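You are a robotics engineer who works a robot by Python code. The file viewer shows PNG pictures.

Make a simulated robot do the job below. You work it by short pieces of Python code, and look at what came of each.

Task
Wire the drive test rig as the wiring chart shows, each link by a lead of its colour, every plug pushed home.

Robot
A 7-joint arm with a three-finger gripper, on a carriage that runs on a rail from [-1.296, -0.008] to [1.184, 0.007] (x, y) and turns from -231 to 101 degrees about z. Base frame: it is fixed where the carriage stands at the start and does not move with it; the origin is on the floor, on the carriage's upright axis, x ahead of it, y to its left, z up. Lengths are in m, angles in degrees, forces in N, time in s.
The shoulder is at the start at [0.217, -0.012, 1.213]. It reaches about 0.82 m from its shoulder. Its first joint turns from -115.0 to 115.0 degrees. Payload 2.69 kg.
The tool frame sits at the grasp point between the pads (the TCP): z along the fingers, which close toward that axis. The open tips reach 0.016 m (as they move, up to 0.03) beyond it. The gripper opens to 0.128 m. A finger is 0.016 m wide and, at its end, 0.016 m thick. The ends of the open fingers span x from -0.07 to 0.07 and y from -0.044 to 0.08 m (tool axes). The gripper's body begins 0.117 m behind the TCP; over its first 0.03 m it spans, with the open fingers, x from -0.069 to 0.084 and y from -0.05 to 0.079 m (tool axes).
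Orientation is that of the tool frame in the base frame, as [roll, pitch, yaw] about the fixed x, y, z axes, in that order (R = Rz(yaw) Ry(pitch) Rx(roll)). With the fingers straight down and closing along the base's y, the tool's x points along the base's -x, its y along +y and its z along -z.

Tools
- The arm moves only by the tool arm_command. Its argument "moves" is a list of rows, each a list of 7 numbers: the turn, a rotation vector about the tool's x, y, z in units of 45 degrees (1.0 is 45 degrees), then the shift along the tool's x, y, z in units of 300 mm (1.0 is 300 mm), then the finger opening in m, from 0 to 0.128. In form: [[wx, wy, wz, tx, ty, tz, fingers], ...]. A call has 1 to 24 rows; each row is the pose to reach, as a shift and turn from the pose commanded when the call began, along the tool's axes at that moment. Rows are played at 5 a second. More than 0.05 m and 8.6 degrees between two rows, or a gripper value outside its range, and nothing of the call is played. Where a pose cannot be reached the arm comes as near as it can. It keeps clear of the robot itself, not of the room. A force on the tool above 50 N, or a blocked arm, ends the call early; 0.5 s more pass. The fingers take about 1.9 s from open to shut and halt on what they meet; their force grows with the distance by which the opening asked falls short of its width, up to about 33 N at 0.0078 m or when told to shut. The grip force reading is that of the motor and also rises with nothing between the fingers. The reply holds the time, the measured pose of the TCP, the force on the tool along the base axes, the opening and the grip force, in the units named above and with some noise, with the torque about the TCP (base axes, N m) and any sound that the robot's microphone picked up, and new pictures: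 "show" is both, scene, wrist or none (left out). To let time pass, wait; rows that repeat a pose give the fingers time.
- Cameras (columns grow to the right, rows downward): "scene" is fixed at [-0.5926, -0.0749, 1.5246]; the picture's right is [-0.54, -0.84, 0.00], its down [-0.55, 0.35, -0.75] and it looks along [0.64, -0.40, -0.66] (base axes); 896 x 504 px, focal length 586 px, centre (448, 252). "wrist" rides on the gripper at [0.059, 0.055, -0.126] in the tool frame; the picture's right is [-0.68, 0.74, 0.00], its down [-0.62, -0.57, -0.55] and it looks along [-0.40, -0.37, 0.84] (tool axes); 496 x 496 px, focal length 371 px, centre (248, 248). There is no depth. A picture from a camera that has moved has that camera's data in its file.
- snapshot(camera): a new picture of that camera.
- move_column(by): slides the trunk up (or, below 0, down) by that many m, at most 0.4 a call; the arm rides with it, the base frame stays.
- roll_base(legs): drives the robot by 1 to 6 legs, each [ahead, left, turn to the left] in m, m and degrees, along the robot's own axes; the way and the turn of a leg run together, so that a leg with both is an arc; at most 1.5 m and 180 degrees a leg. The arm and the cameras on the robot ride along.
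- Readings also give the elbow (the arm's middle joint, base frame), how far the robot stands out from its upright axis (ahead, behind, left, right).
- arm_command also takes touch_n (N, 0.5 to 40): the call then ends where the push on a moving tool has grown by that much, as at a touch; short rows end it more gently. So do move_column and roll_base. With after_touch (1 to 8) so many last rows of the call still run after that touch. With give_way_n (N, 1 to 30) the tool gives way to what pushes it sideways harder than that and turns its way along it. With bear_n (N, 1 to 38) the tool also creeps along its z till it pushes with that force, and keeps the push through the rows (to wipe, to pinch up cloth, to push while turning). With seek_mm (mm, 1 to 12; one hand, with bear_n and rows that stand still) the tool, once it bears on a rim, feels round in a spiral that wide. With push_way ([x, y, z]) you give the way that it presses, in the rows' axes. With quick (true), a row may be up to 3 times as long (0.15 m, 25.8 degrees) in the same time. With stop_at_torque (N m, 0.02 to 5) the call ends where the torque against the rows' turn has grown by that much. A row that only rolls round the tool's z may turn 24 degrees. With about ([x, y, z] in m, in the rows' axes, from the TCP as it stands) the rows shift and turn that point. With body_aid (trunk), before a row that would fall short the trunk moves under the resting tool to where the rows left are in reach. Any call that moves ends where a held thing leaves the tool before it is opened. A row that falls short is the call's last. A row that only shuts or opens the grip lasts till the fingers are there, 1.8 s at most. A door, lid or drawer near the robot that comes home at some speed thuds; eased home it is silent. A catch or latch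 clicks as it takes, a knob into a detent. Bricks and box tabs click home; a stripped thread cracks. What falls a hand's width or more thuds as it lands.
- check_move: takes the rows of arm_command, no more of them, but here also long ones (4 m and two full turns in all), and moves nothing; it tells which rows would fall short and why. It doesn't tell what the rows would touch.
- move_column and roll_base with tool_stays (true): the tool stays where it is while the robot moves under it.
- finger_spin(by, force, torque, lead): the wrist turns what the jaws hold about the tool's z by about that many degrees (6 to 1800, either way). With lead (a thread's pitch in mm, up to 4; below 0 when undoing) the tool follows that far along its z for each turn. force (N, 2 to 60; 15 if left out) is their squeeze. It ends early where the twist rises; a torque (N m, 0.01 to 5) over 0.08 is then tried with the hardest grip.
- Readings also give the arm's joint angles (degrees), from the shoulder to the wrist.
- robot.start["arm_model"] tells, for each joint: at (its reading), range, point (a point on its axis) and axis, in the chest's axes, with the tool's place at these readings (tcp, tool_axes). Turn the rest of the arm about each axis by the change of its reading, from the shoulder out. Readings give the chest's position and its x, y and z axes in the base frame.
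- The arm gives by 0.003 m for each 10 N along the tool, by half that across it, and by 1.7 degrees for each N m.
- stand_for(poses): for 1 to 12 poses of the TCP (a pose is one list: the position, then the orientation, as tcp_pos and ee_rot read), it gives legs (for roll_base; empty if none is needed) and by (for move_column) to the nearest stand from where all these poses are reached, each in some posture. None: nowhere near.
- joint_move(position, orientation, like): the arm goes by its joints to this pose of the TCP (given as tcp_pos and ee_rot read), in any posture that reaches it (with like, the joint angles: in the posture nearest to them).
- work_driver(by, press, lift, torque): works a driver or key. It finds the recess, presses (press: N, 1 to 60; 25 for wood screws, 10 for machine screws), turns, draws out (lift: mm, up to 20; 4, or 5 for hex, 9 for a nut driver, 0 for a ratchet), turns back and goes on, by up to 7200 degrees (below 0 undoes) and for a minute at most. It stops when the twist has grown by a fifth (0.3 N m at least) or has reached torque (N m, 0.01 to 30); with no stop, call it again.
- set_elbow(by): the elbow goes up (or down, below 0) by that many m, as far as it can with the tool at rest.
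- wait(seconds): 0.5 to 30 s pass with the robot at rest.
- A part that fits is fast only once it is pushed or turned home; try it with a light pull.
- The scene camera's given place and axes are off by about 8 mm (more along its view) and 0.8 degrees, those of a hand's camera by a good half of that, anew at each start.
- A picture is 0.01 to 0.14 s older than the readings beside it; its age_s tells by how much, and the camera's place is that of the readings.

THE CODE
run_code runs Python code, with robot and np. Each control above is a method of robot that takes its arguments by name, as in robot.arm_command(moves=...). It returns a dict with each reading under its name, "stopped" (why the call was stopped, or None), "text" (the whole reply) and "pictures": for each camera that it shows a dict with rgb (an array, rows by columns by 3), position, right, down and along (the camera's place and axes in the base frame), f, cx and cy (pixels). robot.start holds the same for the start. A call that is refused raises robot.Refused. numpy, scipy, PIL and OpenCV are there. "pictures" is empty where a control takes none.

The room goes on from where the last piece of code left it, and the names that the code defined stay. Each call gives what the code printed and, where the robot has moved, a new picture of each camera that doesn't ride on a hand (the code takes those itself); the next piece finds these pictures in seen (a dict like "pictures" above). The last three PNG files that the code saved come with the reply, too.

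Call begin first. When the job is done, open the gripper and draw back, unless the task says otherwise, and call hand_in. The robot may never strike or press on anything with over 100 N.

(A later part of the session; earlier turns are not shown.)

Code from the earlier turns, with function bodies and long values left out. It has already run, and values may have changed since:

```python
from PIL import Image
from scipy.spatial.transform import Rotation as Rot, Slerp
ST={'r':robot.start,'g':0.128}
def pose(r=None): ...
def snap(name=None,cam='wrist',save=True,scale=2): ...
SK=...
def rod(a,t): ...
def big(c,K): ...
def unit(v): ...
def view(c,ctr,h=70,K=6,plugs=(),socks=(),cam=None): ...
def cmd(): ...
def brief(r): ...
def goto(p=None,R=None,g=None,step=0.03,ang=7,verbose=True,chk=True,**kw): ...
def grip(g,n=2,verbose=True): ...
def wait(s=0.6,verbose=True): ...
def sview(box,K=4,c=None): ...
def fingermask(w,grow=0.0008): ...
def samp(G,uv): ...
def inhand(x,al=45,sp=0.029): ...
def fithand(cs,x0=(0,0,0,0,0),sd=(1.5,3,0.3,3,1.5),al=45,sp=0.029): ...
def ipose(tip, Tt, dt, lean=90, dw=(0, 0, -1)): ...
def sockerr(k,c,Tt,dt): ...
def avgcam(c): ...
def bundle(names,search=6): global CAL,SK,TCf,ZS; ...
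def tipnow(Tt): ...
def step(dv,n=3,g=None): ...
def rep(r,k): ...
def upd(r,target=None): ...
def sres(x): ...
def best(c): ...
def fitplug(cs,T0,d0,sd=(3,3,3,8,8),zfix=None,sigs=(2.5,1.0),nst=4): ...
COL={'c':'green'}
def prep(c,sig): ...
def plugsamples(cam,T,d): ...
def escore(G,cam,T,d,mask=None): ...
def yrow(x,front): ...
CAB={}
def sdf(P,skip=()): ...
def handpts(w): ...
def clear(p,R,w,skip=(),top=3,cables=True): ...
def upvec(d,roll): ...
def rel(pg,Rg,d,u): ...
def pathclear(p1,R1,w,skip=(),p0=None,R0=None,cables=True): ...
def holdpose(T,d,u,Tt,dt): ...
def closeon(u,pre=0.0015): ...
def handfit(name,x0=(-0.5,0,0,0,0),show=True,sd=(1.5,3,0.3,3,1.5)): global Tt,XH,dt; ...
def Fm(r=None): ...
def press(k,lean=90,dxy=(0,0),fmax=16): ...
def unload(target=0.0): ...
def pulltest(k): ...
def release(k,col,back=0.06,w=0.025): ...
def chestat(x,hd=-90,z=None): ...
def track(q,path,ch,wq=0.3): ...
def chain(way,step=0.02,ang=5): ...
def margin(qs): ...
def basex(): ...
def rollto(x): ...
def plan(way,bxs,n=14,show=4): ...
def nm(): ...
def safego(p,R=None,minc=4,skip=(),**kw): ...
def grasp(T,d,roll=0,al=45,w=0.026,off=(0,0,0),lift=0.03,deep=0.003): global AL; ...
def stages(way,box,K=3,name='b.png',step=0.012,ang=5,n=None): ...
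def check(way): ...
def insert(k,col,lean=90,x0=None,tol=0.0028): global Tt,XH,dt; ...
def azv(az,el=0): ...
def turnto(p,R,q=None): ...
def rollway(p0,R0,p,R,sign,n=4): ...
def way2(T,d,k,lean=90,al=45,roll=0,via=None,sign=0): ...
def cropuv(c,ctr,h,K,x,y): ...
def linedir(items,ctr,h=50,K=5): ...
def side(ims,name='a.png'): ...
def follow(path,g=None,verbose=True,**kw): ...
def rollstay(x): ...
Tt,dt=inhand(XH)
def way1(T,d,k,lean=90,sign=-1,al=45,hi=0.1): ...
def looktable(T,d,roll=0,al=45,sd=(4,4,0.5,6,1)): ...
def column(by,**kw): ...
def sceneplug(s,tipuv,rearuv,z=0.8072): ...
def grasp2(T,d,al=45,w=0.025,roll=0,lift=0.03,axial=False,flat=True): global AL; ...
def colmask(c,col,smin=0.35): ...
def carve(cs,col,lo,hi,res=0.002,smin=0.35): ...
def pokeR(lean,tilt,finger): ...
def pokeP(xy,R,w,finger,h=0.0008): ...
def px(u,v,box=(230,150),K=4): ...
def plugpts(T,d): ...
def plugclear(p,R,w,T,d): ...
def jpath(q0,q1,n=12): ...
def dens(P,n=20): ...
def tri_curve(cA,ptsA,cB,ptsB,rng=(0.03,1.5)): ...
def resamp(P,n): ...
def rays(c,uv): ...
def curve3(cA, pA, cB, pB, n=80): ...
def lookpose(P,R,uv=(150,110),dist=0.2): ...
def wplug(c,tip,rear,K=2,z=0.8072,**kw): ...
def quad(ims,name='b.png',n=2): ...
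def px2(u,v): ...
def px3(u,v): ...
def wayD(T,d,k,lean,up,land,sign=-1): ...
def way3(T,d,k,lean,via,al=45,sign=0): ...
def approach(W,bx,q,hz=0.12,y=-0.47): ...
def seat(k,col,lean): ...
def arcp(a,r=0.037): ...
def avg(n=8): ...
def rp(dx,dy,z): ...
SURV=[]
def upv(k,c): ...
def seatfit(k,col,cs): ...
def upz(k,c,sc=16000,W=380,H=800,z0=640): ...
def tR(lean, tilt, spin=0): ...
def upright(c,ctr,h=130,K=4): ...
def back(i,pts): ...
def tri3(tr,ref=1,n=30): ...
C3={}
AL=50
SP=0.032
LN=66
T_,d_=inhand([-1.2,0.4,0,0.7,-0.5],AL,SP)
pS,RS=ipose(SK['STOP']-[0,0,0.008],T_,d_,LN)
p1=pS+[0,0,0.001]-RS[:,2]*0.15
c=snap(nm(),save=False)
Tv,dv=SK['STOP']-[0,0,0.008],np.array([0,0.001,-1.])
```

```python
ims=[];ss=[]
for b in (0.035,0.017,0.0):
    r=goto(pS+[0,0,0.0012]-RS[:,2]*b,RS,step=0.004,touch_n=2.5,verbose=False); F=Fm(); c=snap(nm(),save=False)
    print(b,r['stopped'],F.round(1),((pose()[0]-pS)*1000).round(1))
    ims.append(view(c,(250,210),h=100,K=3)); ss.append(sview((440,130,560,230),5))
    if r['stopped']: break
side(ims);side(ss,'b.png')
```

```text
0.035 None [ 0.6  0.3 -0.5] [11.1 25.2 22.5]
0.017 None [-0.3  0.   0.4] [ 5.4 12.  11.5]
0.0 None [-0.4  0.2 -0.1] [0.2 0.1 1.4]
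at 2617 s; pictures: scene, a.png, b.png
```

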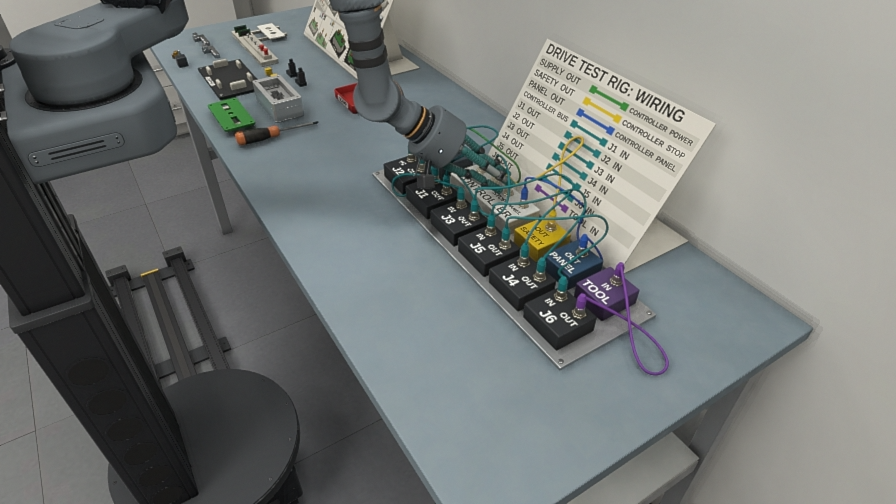

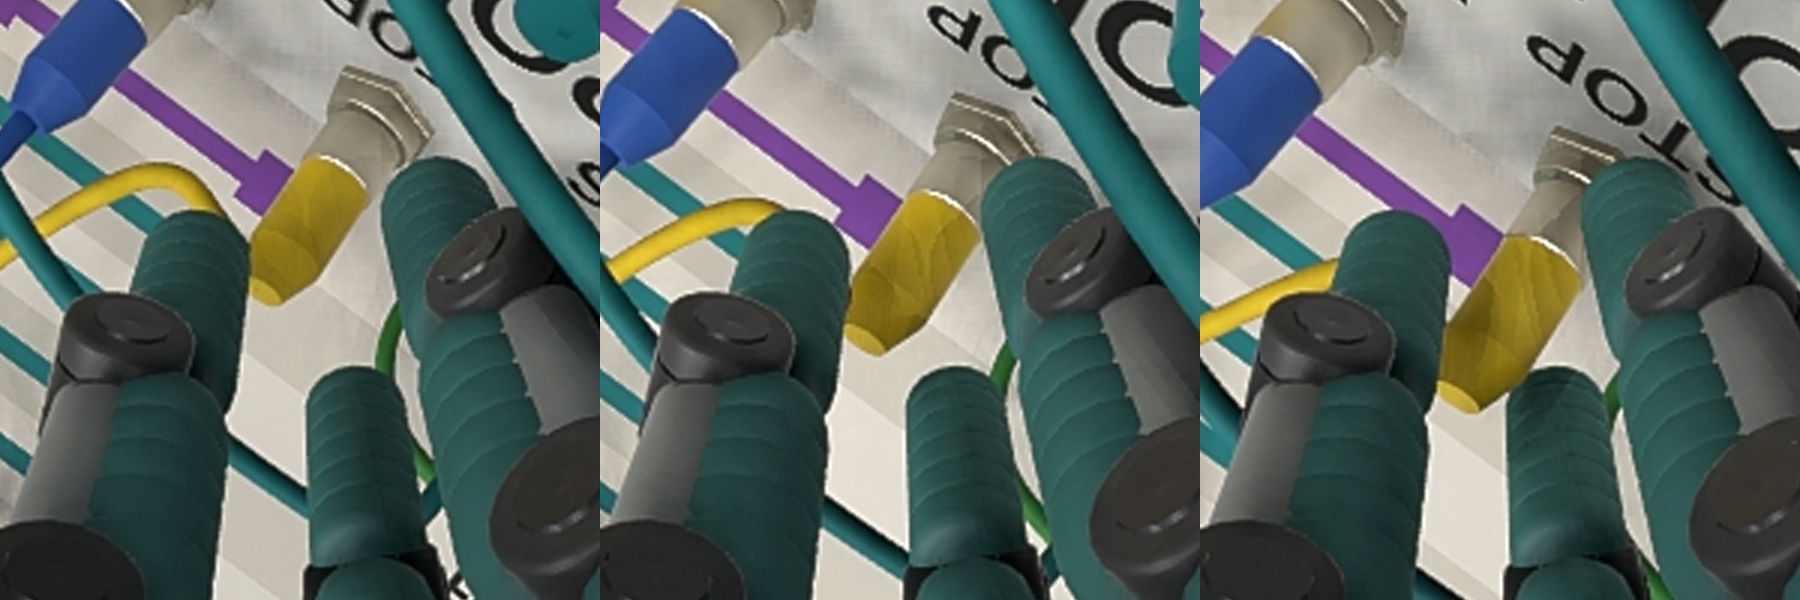

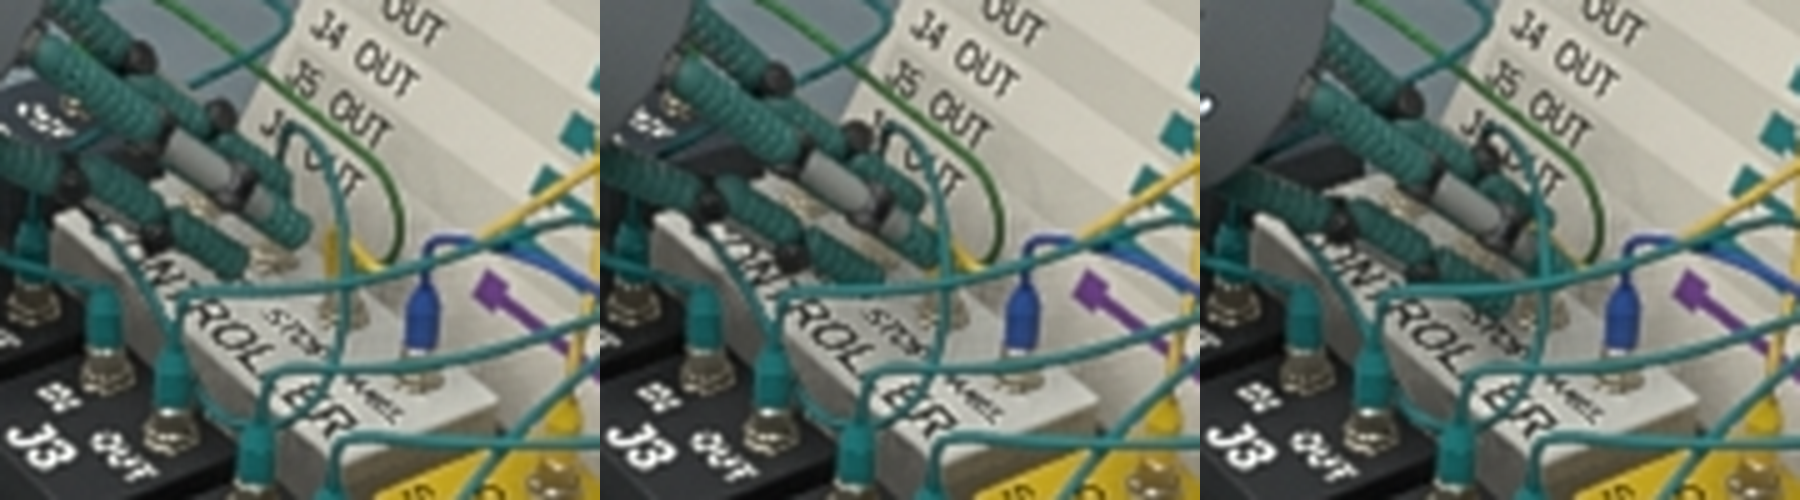

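```python
r=grip(0.0205,1); r=step([0,0,-0.001],3); print(Fm().round(1))
r=grip(0.017,1); print(Fm().round(1)); c1=snap(nm(),save=False)
r=grip(0.013,1); print(Fm().round(1), 'heard' in r['text'])
r=grip(0.009,1); print(Fm().round(1), 'heard' in r['text'])
v=handfit(nm(),[-1.2,0.4,0,0.7,-0.5],sd=(1.5,3,0.3,3,2)); print(((tipnow(Tt)-SK['STOP'])*1000).round(1),pose()[1]@dt)
side([view(c1,(262,195),h=45,K=6),v])
```

```text
t 2618.0 p [0.1643, -0.6721, 0.8836] rot [-129.1, -0.3, 156.4] F [0.23, 0.19, 0.42] T [0.03, -0.02, -0.01] w 0.0205 gf 0.1
[0.6 0.1 0.3]
t 2619.3 p [0.1647, -0.6723, 0.8829] rot [-129.2, -0.2, 156.5] F [0.27, -0.36, 0.24] T [-0.01, 0.02, 0.02] w 0.0175 gf 3.9
[ 0.3 -0.4  0.2]
t 2620.3 p [0.1648, -0.6724, 0.8829] rot [-128.9, -0.4, 156.1] F [0.28, -0.44, 1.72] T [-0.08, 0.0, 0.0] w 0.0166 gf 15.5
[ 0.3 -0.4  1.7] False
t 2620.9 p [0.1633, -0.6725, 0.8838] rot [-129.1, -0.2, 156.1] F [0.07, -0.24, 2.56] T [-0.07, 0.03, 0.03] w 0.0158 gf 33.0
[ 0.1 -0.2  2.6] False
inhand [ 1.69  0.86 -0.2   0.3   1.3 ] 97 w 0.0158
[-0.6  2.4 -6.6] [-0.0282  0.001  -0.9996]
at 2621 s; pictures: scene, a.png
```

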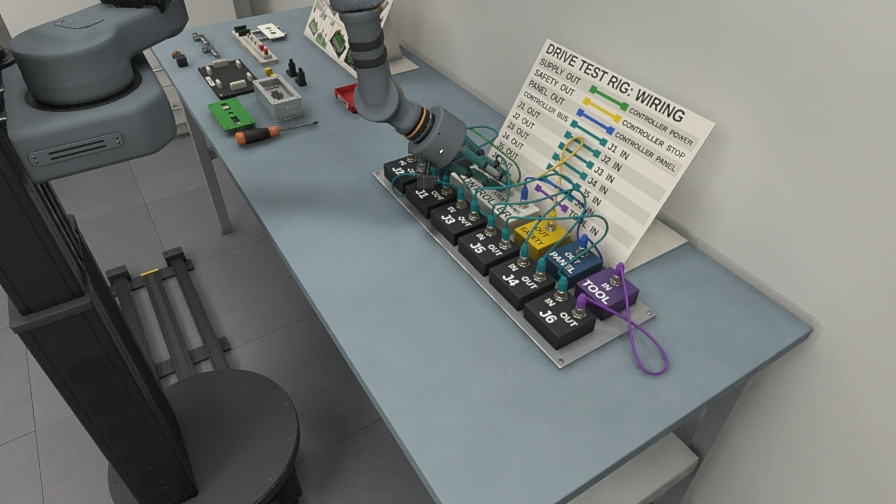

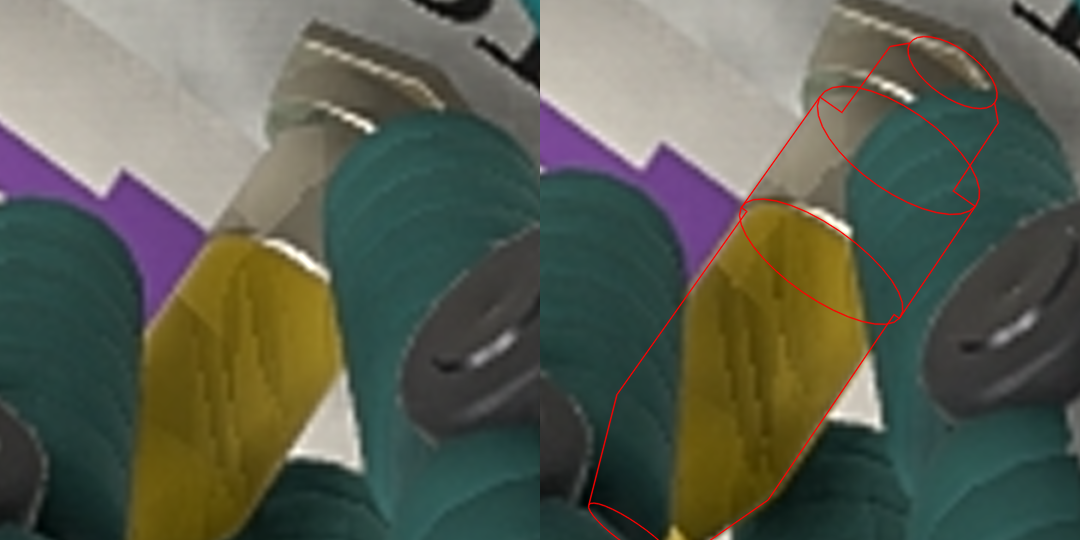

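```python
z0=np.mean([pose()[0][2]]);ims=[view(snap(nm(),save=False),(262,185),h=45,K=6)]
for i in range(7):
    r=step([0,0,0.0008],4);F=Fm(r);print(i,'dz %.1f'%((pose()[0][2]-z0)*1000),F.round(1),[l for l in r['text'].split('\n') if 'heard' in l],r['gripper_width'])
    if F[2]<-3: break
ims.append(view(snap(nm(),save=False),(262,185),h=45,K=6)); side(ims)
```

```text
0 dz 0.1 [-0.6 -0.9  1. ] [] 0.0158
1 dz 0.2 [-0.3 -0.6 -1.9] [] 0.0158
2 dz 0.3 [-0.1 -0.  -4.7] [] 0.0158
at 2624 s; pictures: scene, a.png
```

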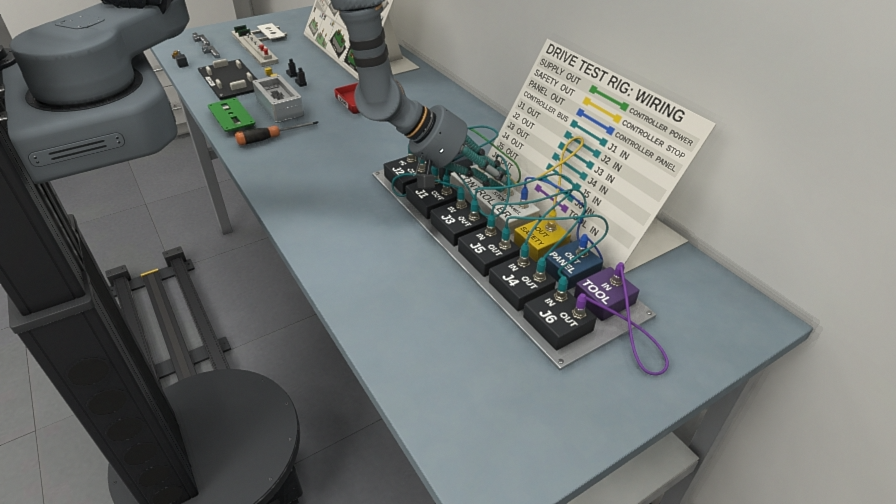

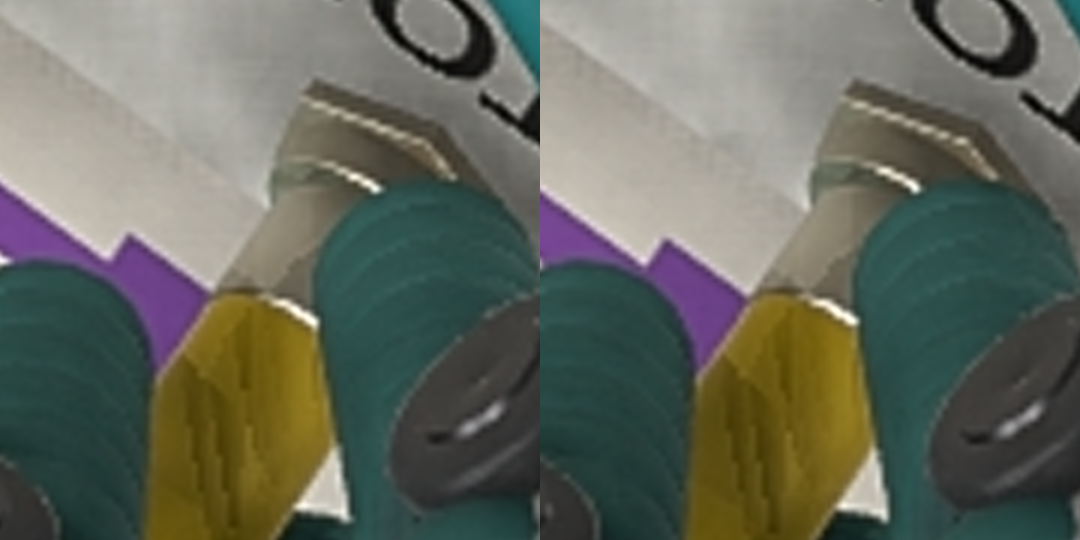

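```python
S=SK['STOP'].copy()
def state(tag):
    Ts=[];
    for i in range(2):
        r=step([0,0,0],3);Ts.append(r['torque'])
    F=Fm();p,R=pose();M=np.mean(Ts,0)+np.cross(p-S,F)
    rv=np.degrees(Rot.from_matrix(R@Rref.T).as_rotvec())
    print(tag,'F',F.round(1),'M',M.round(3),'Max %.3f'%(M@ax),'rot',rv.round(1),'p',((p-pref)*1000).round(1),'w',r['gripper_width'],[l for l in r['text'].split('\n') if 'heard' in l])
    return F,M
ax=np.array([0.82,-0.57,0]);pref,Rref=pose()
unload(0);state('free');unload(9);state('9N')
ims=[view(snap(nm(),save=False),(262,185),h=45,K=6)]
for i in range(3):
    p0,R0=cmd();Q=rod(ax,np.radians(1.0))
    goto(S+Q@(p0-S),Q@R0,step=0.002,ang=0.5,verbose=False);F,M=state('turn %d'%(i+1))
    if abs(M@ax)>0.25 or np.hypot(F[0],F[1])>6: break
ims.append(view(snap(nm(),save=False),(262,185),h=45,K=6)); side(ims)
```

```text
free F [-0.3  0.6 -0. ] M [ 0.034 -0.039  0.026] Max 0.050 rot [-0.3  0.3  0.1] p [ 0.   0.  -0.1] w 0.0158 []
9N F [1.  2.4 9.1] M [ 0.014 -0.018 -0.005] Max 0.022 rot [-1.   0.7  0.2] p [ 1.   1.1 -0.7] w 0.0158 []
turn 1 F [1.1 1.1 8. ] M [ 0.05  -0.008 -0.01 ] Max 0.046 rot [-0.1  0.1  0.4] p [ 0.6  1.4 -2.4] w 0.0158 []
turn 2 F [0.8 1.4 7.7] M [ 0.021 -0.025  0.013] Max 0.032 rot [ 0.5 -0.4  0.6] p [ 0.2  0.9 -2.1] w 0.0158 []
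turn 3 F [1.  2.1 8.6] M [ 0.027  0.028 -0.005] Max 0.006 rot [ 1.7 -1.   0.3] p [-0.6 -1.4  0.2] w 0.0158 []
at 2637 s; pictures: scene, a.png
```

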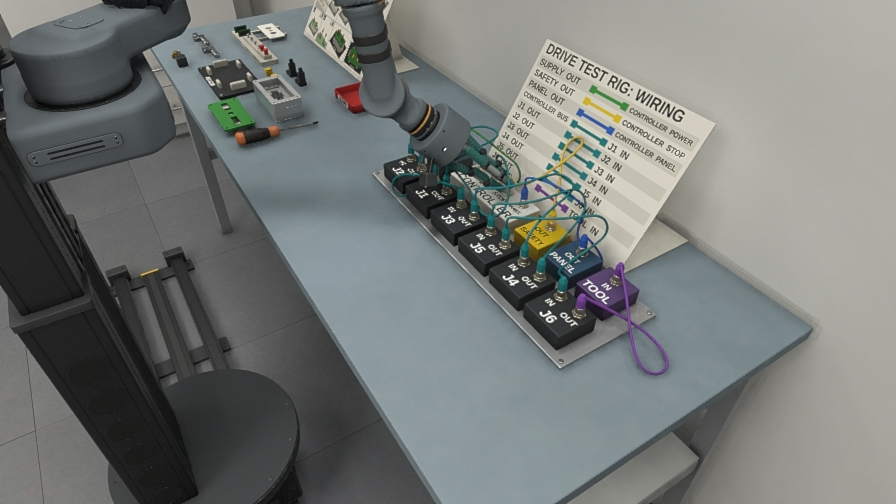

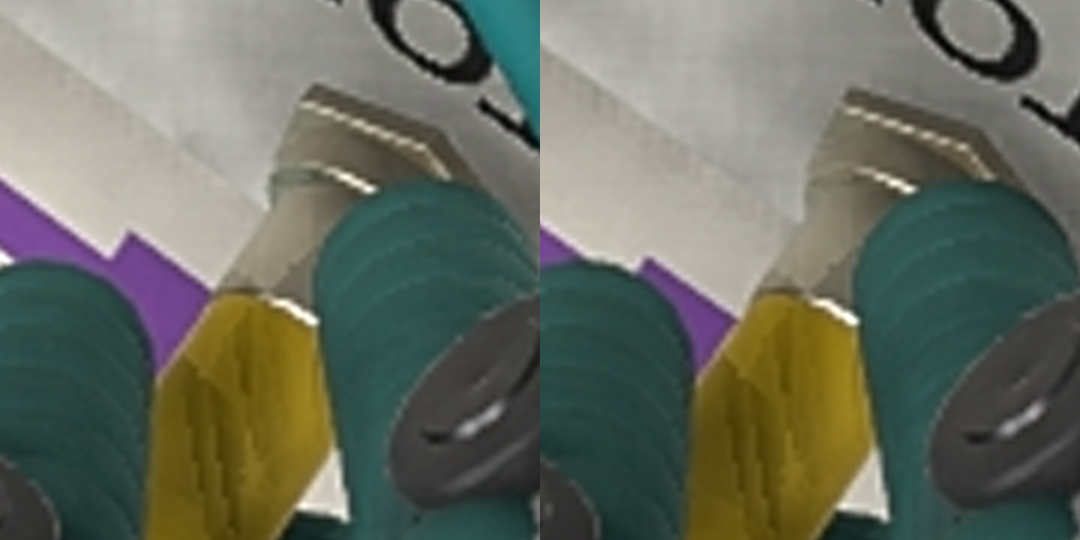

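```python
ims=[]
for i in range(3):
    p0,R0=cmd();Q=rod(ax,np.radians(1.0))
    goto(S+Q@(p0-S),Q@R0,step=0.002,ang=0.5,verbose=False);F,M=state('turn %d'%(i+4))
    ims.append(view(snap(nm(),save=False),(262,185),h=45,K=6))
    if M@ax<-0.04 or np.hypot(F[0],F[1])>5: break
side(ims)
```

```text
turn 4 F [1.  1.1 8. ] M [ 0.06   0.013 -0.013] Max 0.042 rot [ 2.5 -1.5  0.5] p [-0.8 -1.6 -1.1] w 0.0158 []
turn 5 F [0.8 1.2 5.7] M [-0.006  0.021  0.002] Max -0.017 rot [ 3.2 -2.1  0.6] p [-1.9 -1.9  0.3] w 0.0158 []
turn 6 F [ 0.1 -0.1  5.6] M [0.013 0.024 0.001] Max -0.003 rot [ 3.8 -2.5  0.3] p [-2.1 -2.3  0.5] w 0.0158 []
at 2643 s; pictures: scene, a.png
```

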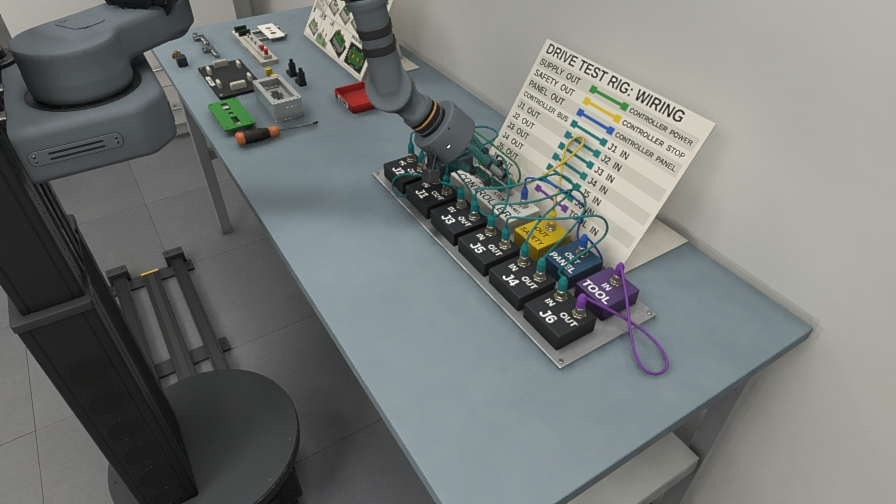

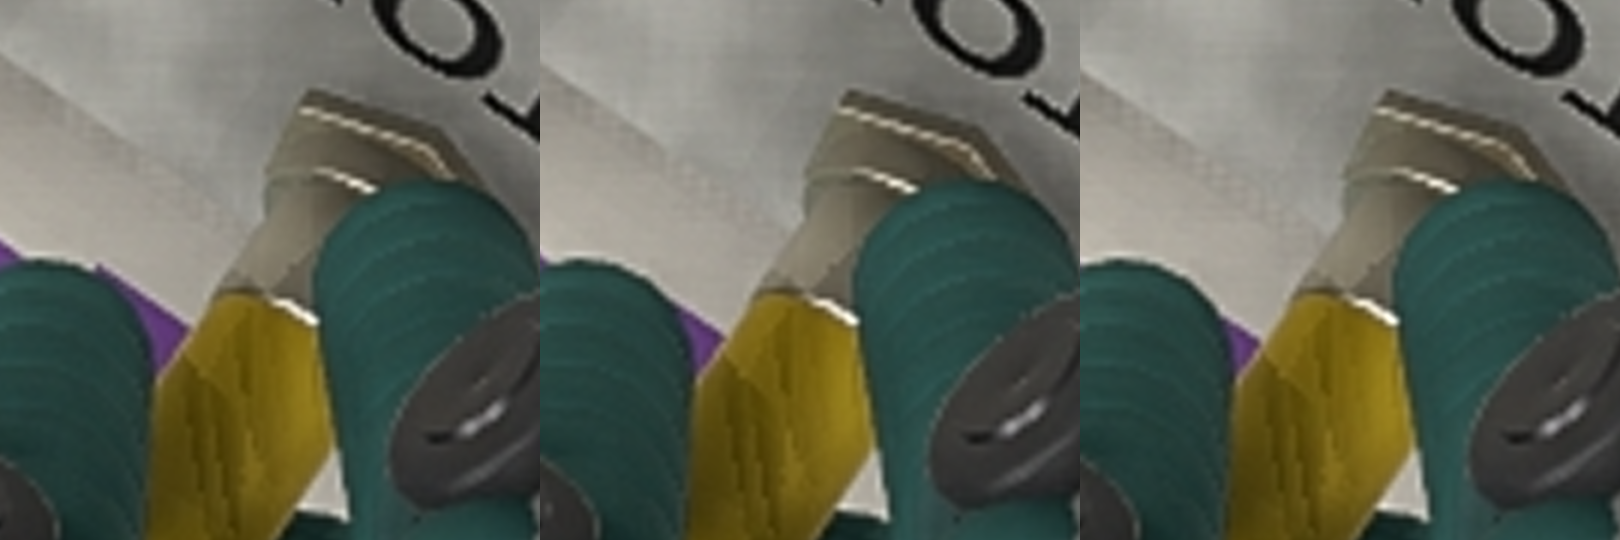

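```python
unload(14);state('14N');z1=pose()[0][2]
unload(-2.5);state('pull')
unload(12);state('12N');unload(0.5);state('free')
grip(0.0205,1,False); step([0,0,0.001],2); grip(0.025,1,False); print(Fm().round(1))
ims=[view(snap(nm(),save=False),(250,210),h=100,K=3)];ss=[]
p0,R0=cmd()
for p,R in ((p0-RS[:,2]*0.017,R0),(pS+[0,0,0.0012]-RS[:,2]*0.035,RS),(pS+[0,0,0.0012]-RS[:,2]*0.06,RS)):
    r=goto(p,R,step=0.004,ang=1.5,touch_n=2.5,verbose=False); print(r['stopped'],Fm().round(1)); ss.append(sview((440,130,560,230),5))
    if r['stopped']: break
wait(1.0,False);c=snap(nm(),save=False)
side(ims+[view(c,SK['STOP']+[0,0,0.012],h=50,K=6,plugs=[(Tv,unit(dv))],socks=[SK['STOP']]),upz('STOP',c).resize((285,600)),upz('CPANEL',c).resize((285,600))]);side(ss,'b.png')
```

```text
14N F [ 3.   2.3 14.9] M [ 0.066  0.036 -0.021] Max 0.034 rot [ 3.4 -2.2  0.6] p [-2.2 -2.2  0.2] w 0.0158 []
pull F [-1.7 -2.6 -2.2] M [0.027 0.005 0.041] Max 0.019 rot [ 4.3 -2.6  0.3] p [-0.2 -2.9  0.3] w 0.0158 []
12N F [ 0.8  0.7 11.1] M [ 0.044  0.021 -0.002] Max 0.024 rot [ 3.9 -2.5  0.5] p [-2.2 -2.7 -0.3] w 0.0158 []
free F [-1.4 -2.7  0.8] M [ 0.037 -0.002  0.026] Max 0.032 rot [ 4.4 -2.7  0.3] p [-2.3 -2.9 -0.1] w 0.0158 []
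[ 0.4 -0.4 -0.4]
None [-0.1  0.7 -0.5]
None [-0.3 -0.4 -0.5]
None [ 0.9 -0.9 -0.6]
at 2668 s; pictures: scene, a.png, b.png
```

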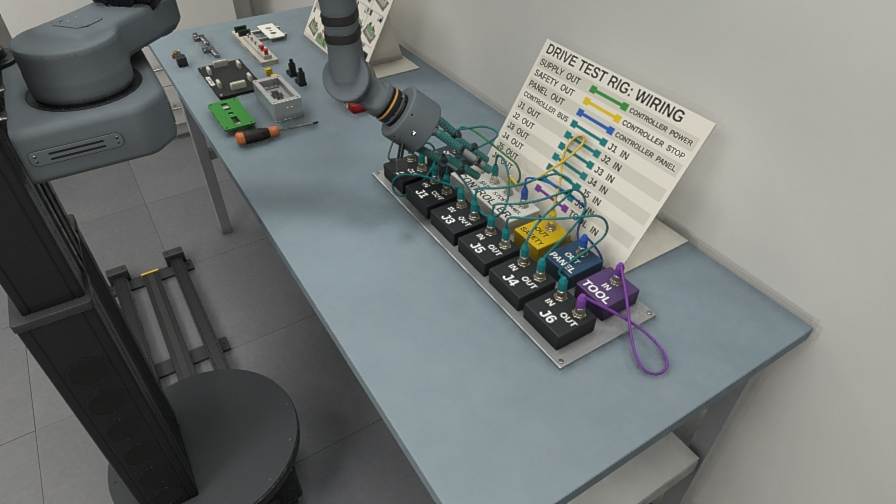

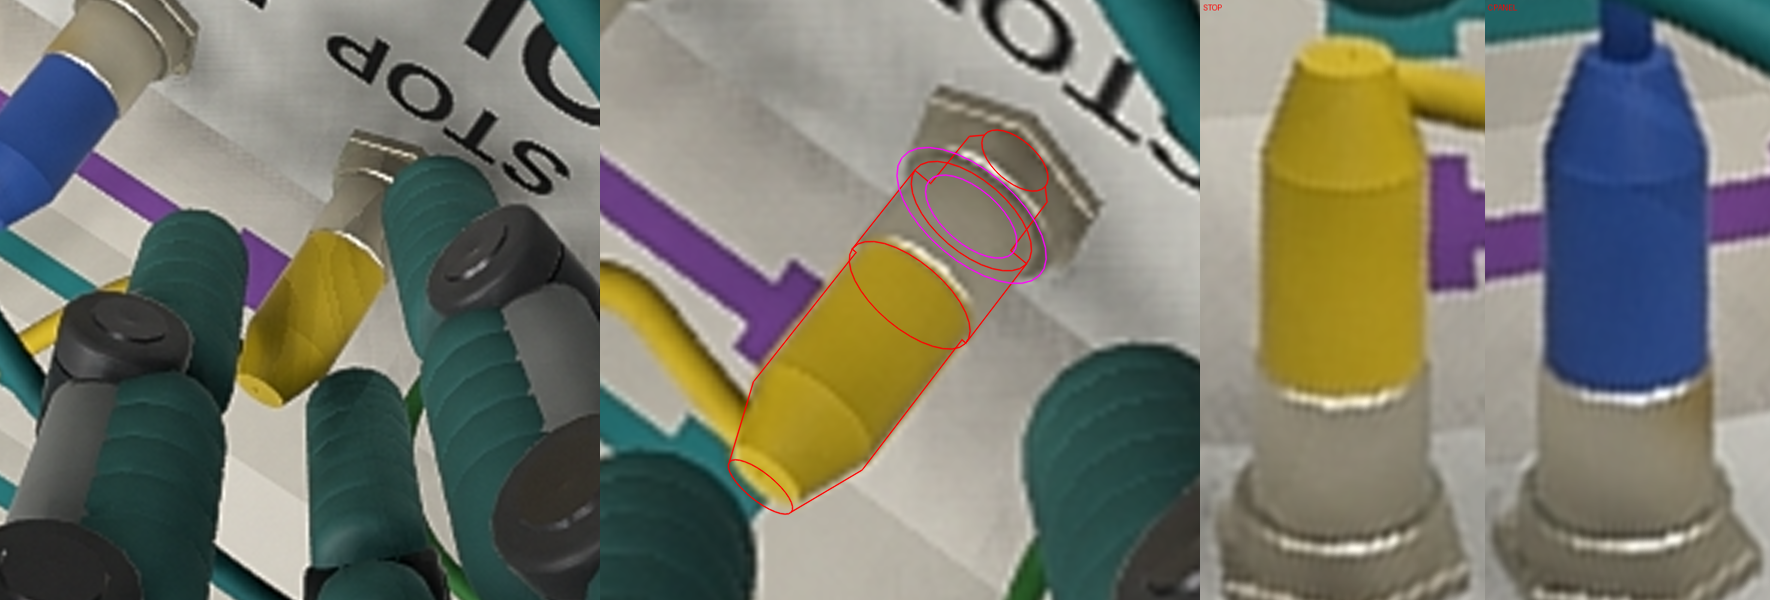

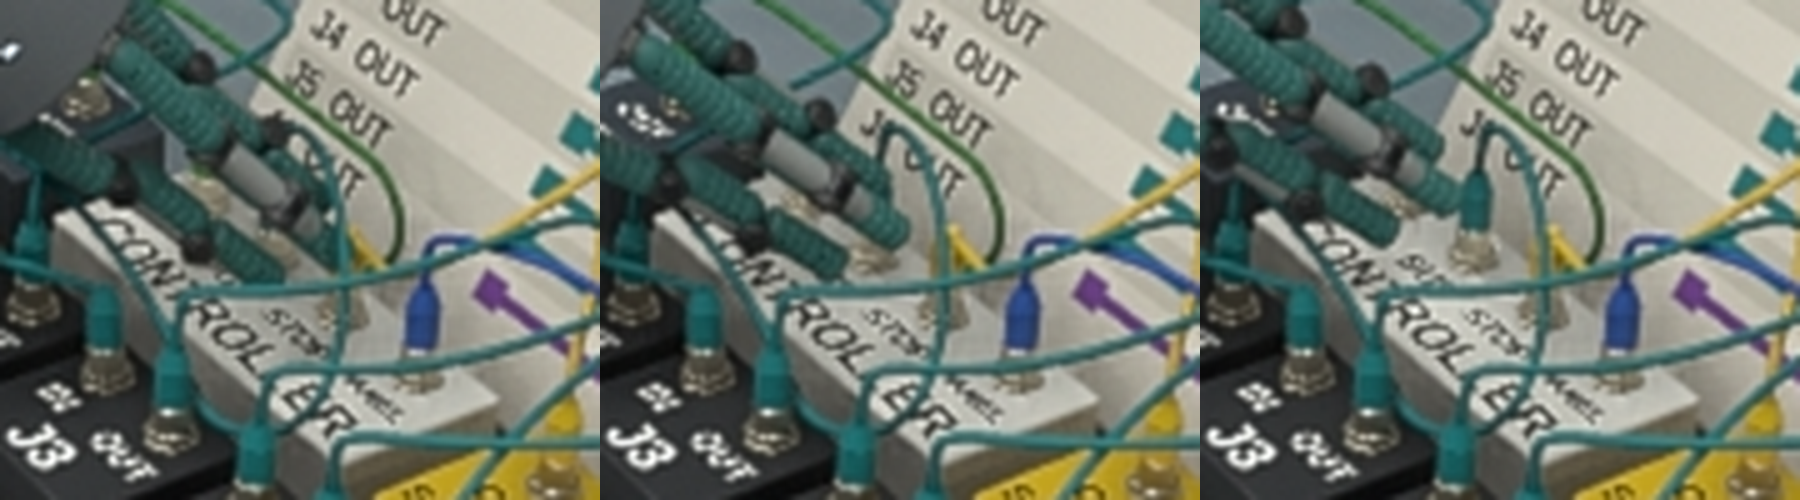

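```python
wait(30,False);c2=snap(nm(),save=False)
r=goto(p1,RS,step=0.01,touch_n=3,verbose=False);print(r['stopped'])
safego(np.array([0.22,-0.50,1.04]),step=0.015); grip(0.1,1,False)
R=tR(90,45);S2=[]
safego(np.array([0.24,-0.44,1.02]),R,step=0.02)
for x in (0.26,0.18,0.10,0.02):
    safego(np.array([x,-0.44,0.975]),R,step=0.02); wait(0.6,False); S2.append(snap(nm(),save=False))
o=Image.new('RGB',(7*260,3*440))
L=[('STOP',c),('STOP',c2),('STOP',S2[0]),('STOP',S2[1]),('STOP',S2[2]),('STOP',S2[3]),('CPANEL',S2[1]),
   ('BUS',S2[0]),('BUS',S2[2]),('BUS',S2[3]),('POWER',S2[0]),('POWER',S2[2]),('SAFETY',S2[1]),('SAFETY',S2[3]),
   ('J3I',S2[1]),('J3O',S2[1]),('J1O',S2[0]),('J1I',S2[0]),('J2O',S2[0]),('J2I',S2[0]),('J5I',S2[2])]
for i,(k,cc) in enumerate(L): o.paste(upv(k,cc),(260*(i%7),440*(i//7)))
o.save('a.png')
```

```text
None
at 2714 s; pictures: scene, a.png
```

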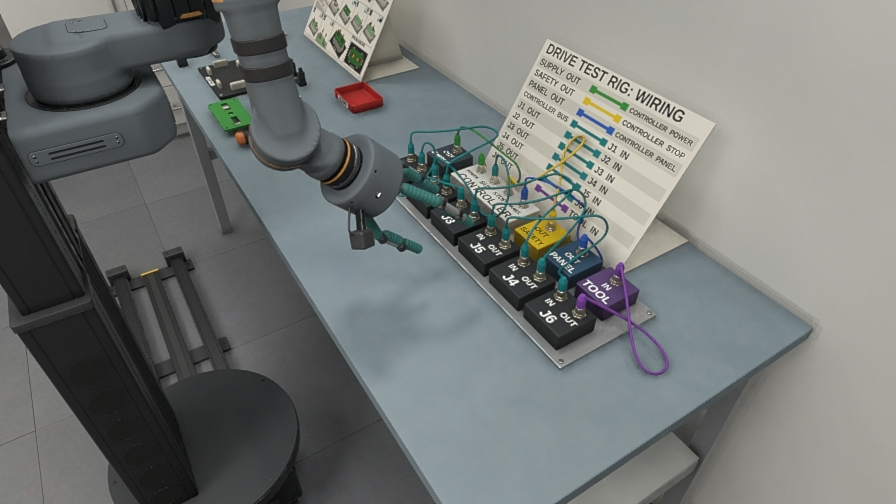

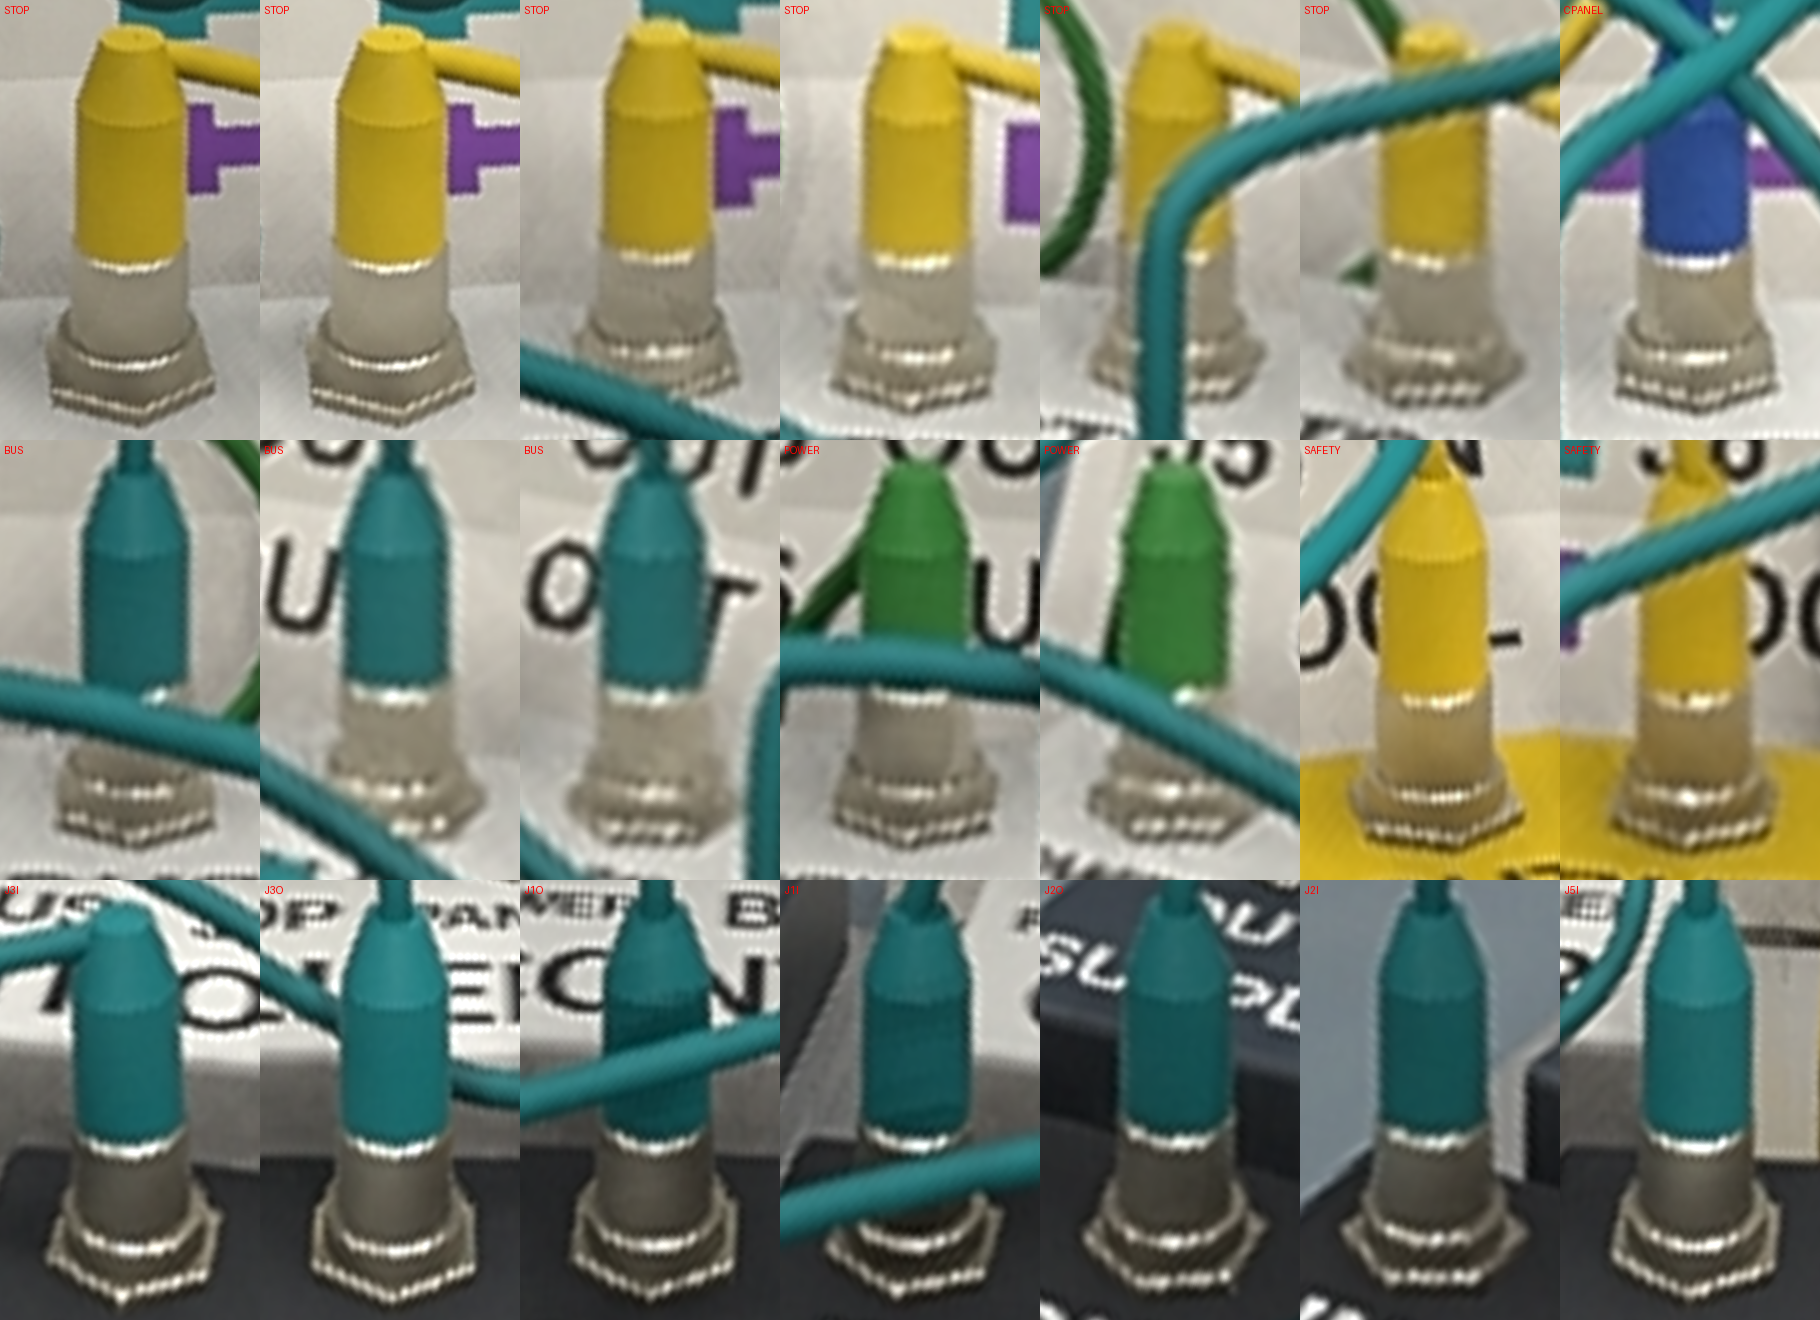

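```python
safego(np.array([0.10,-0.40,1.12]),step=0.02); grip(0.128,1,False)
safego(np.array([0.30,-0.42,1.25]),tR(90,35),step=0.02); wait(2,False)
o=Image.new('RGB',(7*260,2*440))
L=[('J6O',SURV[1]),('J6I',SURV[0]),('TOOL',SURV[2]),('TOOL',SURV[0]),('J4O',SURV[0]),('J4I',SURV[0]),('PANEL',SURV[3]),
   ('PANEL',SURV[0]),('J5O',SURV[0]),('J5I',SURV[0]),('SUPPLY',SURV[7]),('SUPPLY',SURV[0]),('J3O',SURV[1]),('J3I',SURV[1])]
for i,(k,cc) in enumerate(L): o.paste(upv(k,cc),(260*(i%7),440*(i//7)))
o.save('a.png')
s=snap(nm(),'scene',save=False); s0=robot.start['pictures']['scene']['rgb']
Image.fromarray(np.vstack([s0,s['rgb']])).resize((1344,1512),Image.LANCZOS).save('b.png')
sview((360,20,730,390),4,s).save('c.png'); print(pose()[0],ST['r']['gripper_width'],Fm())
```

```text
[ 0.3001 -0.4204  1.2498] 0.1274 [ 0.07 -0.07 -0.14]
at 2722 s; pictures: scene, a.png, b.png, c.png
```

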